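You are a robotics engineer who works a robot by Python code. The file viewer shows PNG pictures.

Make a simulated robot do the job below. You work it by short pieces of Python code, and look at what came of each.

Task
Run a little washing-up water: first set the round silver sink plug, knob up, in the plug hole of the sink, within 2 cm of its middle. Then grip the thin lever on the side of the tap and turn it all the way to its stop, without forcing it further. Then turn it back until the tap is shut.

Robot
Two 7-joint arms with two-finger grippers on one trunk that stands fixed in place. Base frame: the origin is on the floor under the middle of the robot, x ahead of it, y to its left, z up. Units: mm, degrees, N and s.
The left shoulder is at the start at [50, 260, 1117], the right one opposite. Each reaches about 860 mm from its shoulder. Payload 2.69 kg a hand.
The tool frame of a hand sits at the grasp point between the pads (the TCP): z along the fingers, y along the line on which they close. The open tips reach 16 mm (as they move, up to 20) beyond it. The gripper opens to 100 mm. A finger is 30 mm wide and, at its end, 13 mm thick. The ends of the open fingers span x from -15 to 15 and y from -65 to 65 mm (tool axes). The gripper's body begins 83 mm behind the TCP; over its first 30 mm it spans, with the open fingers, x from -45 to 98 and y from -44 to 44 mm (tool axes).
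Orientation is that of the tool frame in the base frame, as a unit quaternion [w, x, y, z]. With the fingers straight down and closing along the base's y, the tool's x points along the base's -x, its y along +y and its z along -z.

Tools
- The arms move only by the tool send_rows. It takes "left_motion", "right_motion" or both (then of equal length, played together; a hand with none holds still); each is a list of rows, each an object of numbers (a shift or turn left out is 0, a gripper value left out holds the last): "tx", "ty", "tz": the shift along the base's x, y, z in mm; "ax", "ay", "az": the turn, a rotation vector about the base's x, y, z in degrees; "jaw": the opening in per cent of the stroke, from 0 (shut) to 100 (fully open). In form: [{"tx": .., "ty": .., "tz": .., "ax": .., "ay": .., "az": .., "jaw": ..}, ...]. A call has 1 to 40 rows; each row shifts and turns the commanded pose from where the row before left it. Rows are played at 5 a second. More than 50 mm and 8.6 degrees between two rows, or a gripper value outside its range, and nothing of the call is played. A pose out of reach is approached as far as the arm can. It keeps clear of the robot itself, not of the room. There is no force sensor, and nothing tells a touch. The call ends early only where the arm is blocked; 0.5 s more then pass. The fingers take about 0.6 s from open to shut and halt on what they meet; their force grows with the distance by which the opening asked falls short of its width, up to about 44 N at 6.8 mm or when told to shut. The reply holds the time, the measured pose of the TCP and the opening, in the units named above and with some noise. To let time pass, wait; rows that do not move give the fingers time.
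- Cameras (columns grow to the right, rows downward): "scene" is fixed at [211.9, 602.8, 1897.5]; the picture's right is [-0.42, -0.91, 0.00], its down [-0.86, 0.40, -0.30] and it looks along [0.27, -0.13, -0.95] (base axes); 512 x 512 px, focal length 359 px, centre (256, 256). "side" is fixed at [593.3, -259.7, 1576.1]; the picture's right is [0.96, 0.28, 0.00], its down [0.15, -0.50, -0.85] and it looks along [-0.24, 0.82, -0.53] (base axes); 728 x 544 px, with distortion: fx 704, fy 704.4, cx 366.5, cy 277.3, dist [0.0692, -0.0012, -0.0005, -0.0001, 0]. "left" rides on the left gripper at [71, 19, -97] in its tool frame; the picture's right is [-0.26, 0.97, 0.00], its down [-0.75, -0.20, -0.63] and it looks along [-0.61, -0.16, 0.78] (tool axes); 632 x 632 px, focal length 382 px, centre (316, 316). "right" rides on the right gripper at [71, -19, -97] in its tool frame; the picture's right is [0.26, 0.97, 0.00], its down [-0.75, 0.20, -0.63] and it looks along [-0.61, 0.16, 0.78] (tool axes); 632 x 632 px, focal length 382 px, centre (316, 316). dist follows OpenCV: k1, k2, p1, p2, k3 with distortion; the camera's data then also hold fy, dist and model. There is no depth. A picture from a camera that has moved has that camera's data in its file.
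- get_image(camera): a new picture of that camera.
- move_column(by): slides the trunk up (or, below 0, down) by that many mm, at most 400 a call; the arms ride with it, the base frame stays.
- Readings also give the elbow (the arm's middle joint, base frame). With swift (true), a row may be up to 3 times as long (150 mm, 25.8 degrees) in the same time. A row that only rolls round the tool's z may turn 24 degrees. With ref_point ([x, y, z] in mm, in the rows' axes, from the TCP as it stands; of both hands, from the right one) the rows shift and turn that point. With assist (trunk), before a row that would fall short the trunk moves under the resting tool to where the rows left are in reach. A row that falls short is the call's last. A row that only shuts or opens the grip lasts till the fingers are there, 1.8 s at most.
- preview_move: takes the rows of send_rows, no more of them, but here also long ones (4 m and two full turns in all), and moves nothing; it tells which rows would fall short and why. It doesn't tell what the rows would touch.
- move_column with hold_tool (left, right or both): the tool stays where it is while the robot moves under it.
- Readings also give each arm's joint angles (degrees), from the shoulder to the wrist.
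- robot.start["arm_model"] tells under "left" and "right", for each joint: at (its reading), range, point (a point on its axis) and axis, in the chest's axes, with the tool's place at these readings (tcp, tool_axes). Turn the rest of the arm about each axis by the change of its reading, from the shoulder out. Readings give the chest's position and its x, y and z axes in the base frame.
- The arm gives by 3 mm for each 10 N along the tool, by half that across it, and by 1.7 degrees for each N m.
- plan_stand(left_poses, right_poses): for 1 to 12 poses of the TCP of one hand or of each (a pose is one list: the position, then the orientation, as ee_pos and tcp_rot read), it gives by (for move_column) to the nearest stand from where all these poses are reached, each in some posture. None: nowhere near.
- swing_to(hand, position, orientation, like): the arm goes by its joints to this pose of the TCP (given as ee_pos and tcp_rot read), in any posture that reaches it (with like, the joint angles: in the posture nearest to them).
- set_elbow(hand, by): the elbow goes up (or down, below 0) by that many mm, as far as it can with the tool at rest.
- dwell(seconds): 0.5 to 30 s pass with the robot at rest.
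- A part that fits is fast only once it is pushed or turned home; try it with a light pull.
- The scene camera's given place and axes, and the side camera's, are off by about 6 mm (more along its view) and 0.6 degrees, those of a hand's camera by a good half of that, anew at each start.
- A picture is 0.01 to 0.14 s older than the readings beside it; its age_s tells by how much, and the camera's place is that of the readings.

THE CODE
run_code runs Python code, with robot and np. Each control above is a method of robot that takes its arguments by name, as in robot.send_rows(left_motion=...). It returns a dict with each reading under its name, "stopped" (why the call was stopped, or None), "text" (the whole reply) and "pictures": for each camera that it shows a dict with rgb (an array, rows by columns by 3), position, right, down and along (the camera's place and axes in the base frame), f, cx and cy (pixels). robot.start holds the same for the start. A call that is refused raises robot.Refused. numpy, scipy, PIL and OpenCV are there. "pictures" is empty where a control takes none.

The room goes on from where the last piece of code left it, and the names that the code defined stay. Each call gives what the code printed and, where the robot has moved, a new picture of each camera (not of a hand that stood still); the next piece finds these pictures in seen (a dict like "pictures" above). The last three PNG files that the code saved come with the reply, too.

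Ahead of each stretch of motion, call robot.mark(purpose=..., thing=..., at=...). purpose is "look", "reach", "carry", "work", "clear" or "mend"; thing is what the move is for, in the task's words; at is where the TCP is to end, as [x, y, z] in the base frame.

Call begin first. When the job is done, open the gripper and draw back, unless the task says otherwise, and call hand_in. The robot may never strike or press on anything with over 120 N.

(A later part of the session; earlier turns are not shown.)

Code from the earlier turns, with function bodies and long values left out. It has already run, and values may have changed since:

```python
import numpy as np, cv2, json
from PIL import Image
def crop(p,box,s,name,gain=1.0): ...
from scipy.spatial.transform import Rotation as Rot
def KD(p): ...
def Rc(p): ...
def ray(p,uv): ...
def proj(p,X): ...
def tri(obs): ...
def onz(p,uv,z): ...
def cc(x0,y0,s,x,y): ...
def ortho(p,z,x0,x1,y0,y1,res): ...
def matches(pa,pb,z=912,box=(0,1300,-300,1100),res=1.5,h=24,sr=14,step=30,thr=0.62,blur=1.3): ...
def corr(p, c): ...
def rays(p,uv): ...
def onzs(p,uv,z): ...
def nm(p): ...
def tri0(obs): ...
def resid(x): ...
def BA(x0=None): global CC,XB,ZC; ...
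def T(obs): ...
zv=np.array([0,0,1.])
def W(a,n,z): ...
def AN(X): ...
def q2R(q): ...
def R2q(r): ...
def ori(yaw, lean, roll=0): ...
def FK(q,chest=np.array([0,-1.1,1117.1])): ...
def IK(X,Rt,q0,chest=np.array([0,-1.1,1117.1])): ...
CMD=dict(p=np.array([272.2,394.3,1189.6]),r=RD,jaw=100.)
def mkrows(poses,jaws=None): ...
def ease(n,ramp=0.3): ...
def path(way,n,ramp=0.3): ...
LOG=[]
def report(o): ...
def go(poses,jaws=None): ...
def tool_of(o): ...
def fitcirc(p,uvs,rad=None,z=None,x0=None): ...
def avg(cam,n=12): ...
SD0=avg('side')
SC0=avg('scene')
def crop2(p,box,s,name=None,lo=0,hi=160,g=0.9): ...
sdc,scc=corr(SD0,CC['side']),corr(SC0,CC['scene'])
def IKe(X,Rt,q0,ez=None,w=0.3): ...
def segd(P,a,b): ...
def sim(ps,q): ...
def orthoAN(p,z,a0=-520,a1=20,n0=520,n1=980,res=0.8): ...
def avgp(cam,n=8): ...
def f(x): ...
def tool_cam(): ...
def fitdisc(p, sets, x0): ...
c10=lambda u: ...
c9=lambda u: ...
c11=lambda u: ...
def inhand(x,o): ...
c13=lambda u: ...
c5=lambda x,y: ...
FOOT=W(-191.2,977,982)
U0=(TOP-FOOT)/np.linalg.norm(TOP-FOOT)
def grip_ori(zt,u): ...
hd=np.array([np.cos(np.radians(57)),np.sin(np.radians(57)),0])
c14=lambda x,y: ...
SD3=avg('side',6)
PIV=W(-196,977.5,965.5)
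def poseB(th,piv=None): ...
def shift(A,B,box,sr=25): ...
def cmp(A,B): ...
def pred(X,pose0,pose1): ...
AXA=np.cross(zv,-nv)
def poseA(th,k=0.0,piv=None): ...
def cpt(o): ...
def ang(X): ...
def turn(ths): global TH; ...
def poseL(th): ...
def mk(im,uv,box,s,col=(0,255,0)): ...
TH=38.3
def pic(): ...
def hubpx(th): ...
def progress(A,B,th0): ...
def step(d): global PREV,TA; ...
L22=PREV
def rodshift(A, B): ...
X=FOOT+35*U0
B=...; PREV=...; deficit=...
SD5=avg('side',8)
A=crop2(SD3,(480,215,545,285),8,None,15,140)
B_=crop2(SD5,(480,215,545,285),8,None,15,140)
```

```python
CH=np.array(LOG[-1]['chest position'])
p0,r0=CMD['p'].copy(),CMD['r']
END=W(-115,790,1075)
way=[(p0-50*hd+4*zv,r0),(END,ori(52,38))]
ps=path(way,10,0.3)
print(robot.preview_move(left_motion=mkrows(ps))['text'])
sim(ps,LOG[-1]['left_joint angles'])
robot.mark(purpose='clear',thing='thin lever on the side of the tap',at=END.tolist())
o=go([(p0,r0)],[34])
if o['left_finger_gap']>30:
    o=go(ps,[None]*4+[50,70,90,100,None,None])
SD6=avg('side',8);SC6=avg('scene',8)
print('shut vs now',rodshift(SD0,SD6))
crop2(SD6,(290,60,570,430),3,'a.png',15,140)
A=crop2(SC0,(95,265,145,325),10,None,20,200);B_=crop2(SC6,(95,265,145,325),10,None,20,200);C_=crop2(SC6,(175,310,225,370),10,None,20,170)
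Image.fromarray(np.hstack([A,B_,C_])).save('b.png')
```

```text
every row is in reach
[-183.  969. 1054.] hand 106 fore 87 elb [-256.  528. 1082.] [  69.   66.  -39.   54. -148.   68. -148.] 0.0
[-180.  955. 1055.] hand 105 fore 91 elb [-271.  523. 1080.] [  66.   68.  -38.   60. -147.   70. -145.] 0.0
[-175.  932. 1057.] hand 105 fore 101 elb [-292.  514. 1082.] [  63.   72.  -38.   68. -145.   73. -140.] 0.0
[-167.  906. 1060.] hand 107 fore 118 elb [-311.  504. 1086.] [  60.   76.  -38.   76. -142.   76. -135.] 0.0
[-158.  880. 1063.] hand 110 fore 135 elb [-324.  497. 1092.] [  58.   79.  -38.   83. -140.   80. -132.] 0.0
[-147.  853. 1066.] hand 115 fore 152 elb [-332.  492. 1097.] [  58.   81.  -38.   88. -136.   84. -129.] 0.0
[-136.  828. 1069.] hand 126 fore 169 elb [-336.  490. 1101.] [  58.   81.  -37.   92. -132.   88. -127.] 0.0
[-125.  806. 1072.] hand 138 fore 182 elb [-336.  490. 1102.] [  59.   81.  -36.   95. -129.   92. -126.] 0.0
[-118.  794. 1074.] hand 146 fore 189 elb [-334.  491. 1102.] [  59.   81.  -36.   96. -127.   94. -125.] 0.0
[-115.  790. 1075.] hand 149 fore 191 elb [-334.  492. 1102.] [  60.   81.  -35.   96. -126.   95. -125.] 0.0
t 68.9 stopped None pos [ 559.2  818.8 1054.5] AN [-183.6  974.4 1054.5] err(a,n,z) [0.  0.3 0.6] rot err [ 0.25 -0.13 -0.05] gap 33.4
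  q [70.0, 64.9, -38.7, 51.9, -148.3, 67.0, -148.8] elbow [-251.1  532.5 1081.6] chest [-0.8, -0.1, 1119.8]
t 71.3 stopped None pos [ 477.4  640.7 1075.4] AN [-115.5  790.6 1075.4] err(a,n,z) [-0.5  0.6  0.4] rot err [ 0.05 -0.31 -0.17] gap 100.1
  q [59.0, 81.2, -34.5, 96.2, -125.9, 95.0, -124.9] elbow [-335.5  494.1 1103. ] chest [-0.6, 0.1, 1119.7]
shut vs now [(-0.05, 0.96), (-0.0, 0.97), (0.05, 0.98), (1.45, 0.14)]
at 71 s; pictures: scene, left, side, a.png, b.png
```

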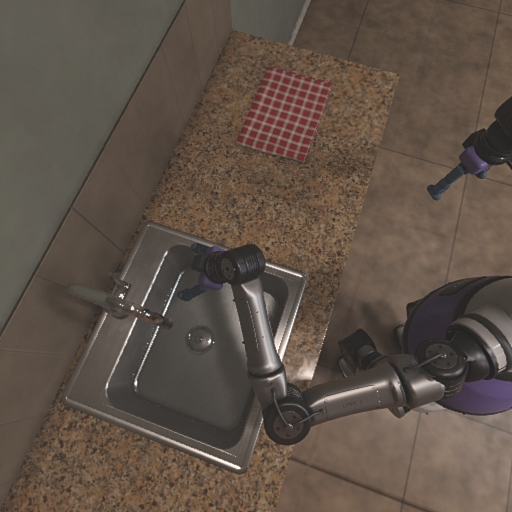

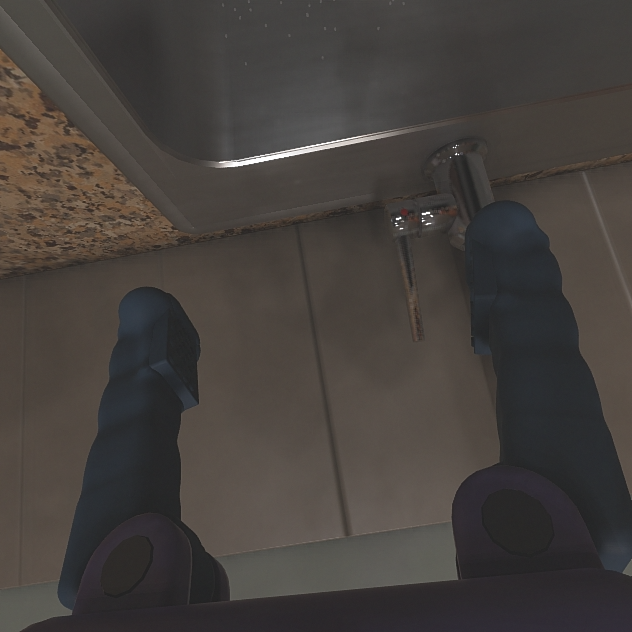

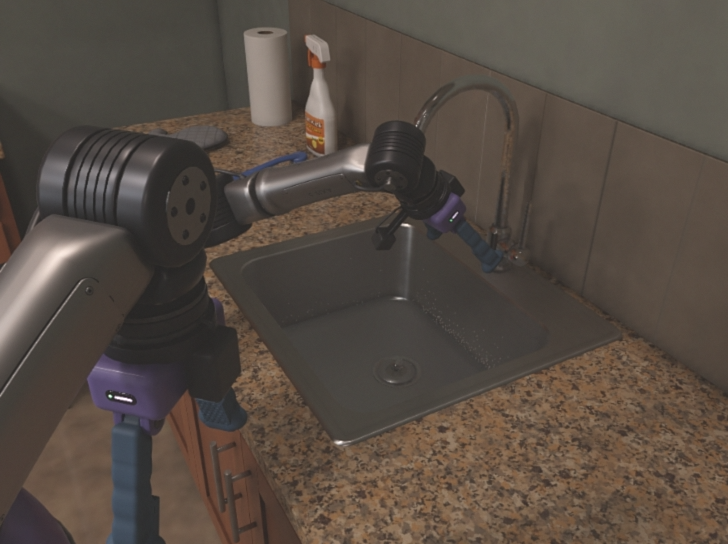

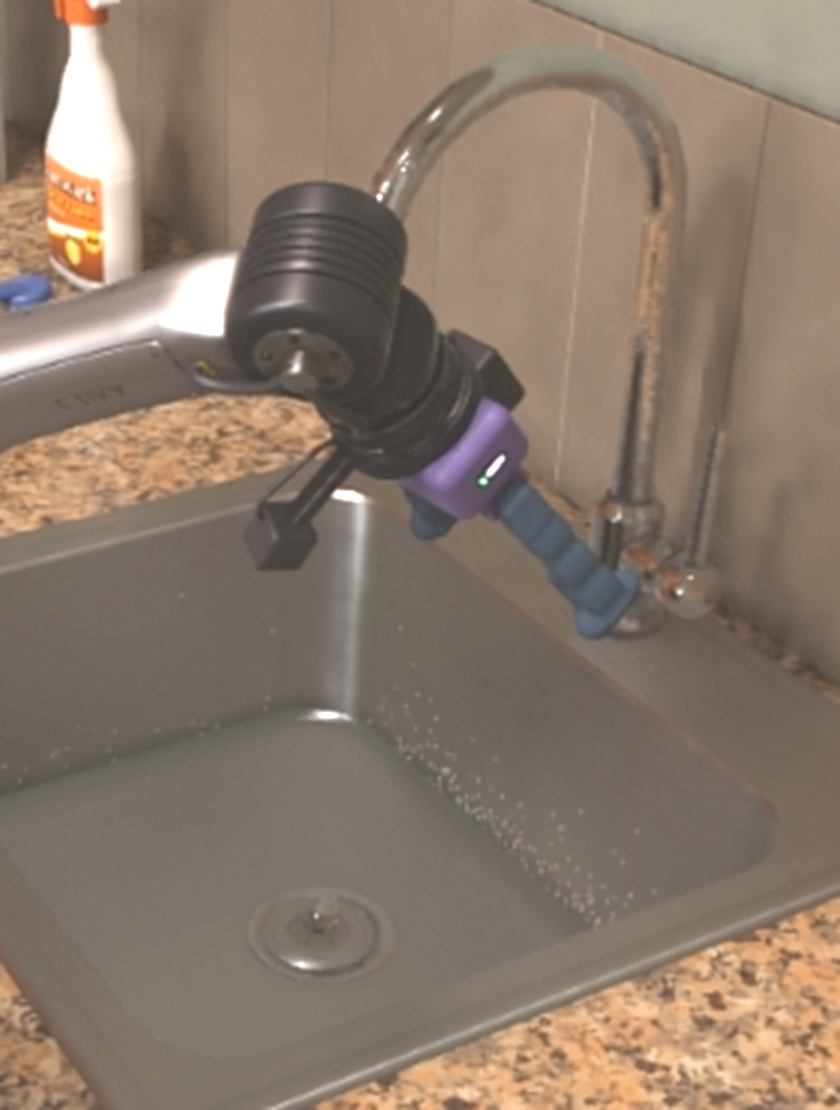

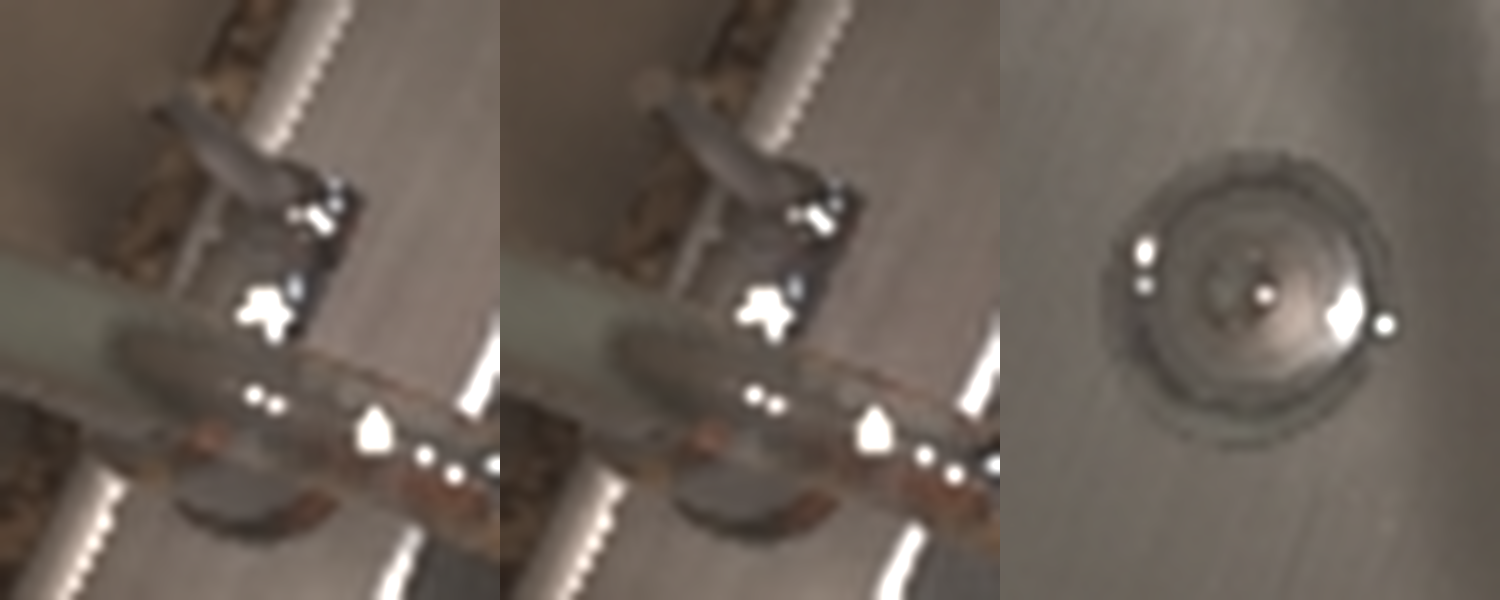

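Request:
hand_in()

```text
Handed in.
```

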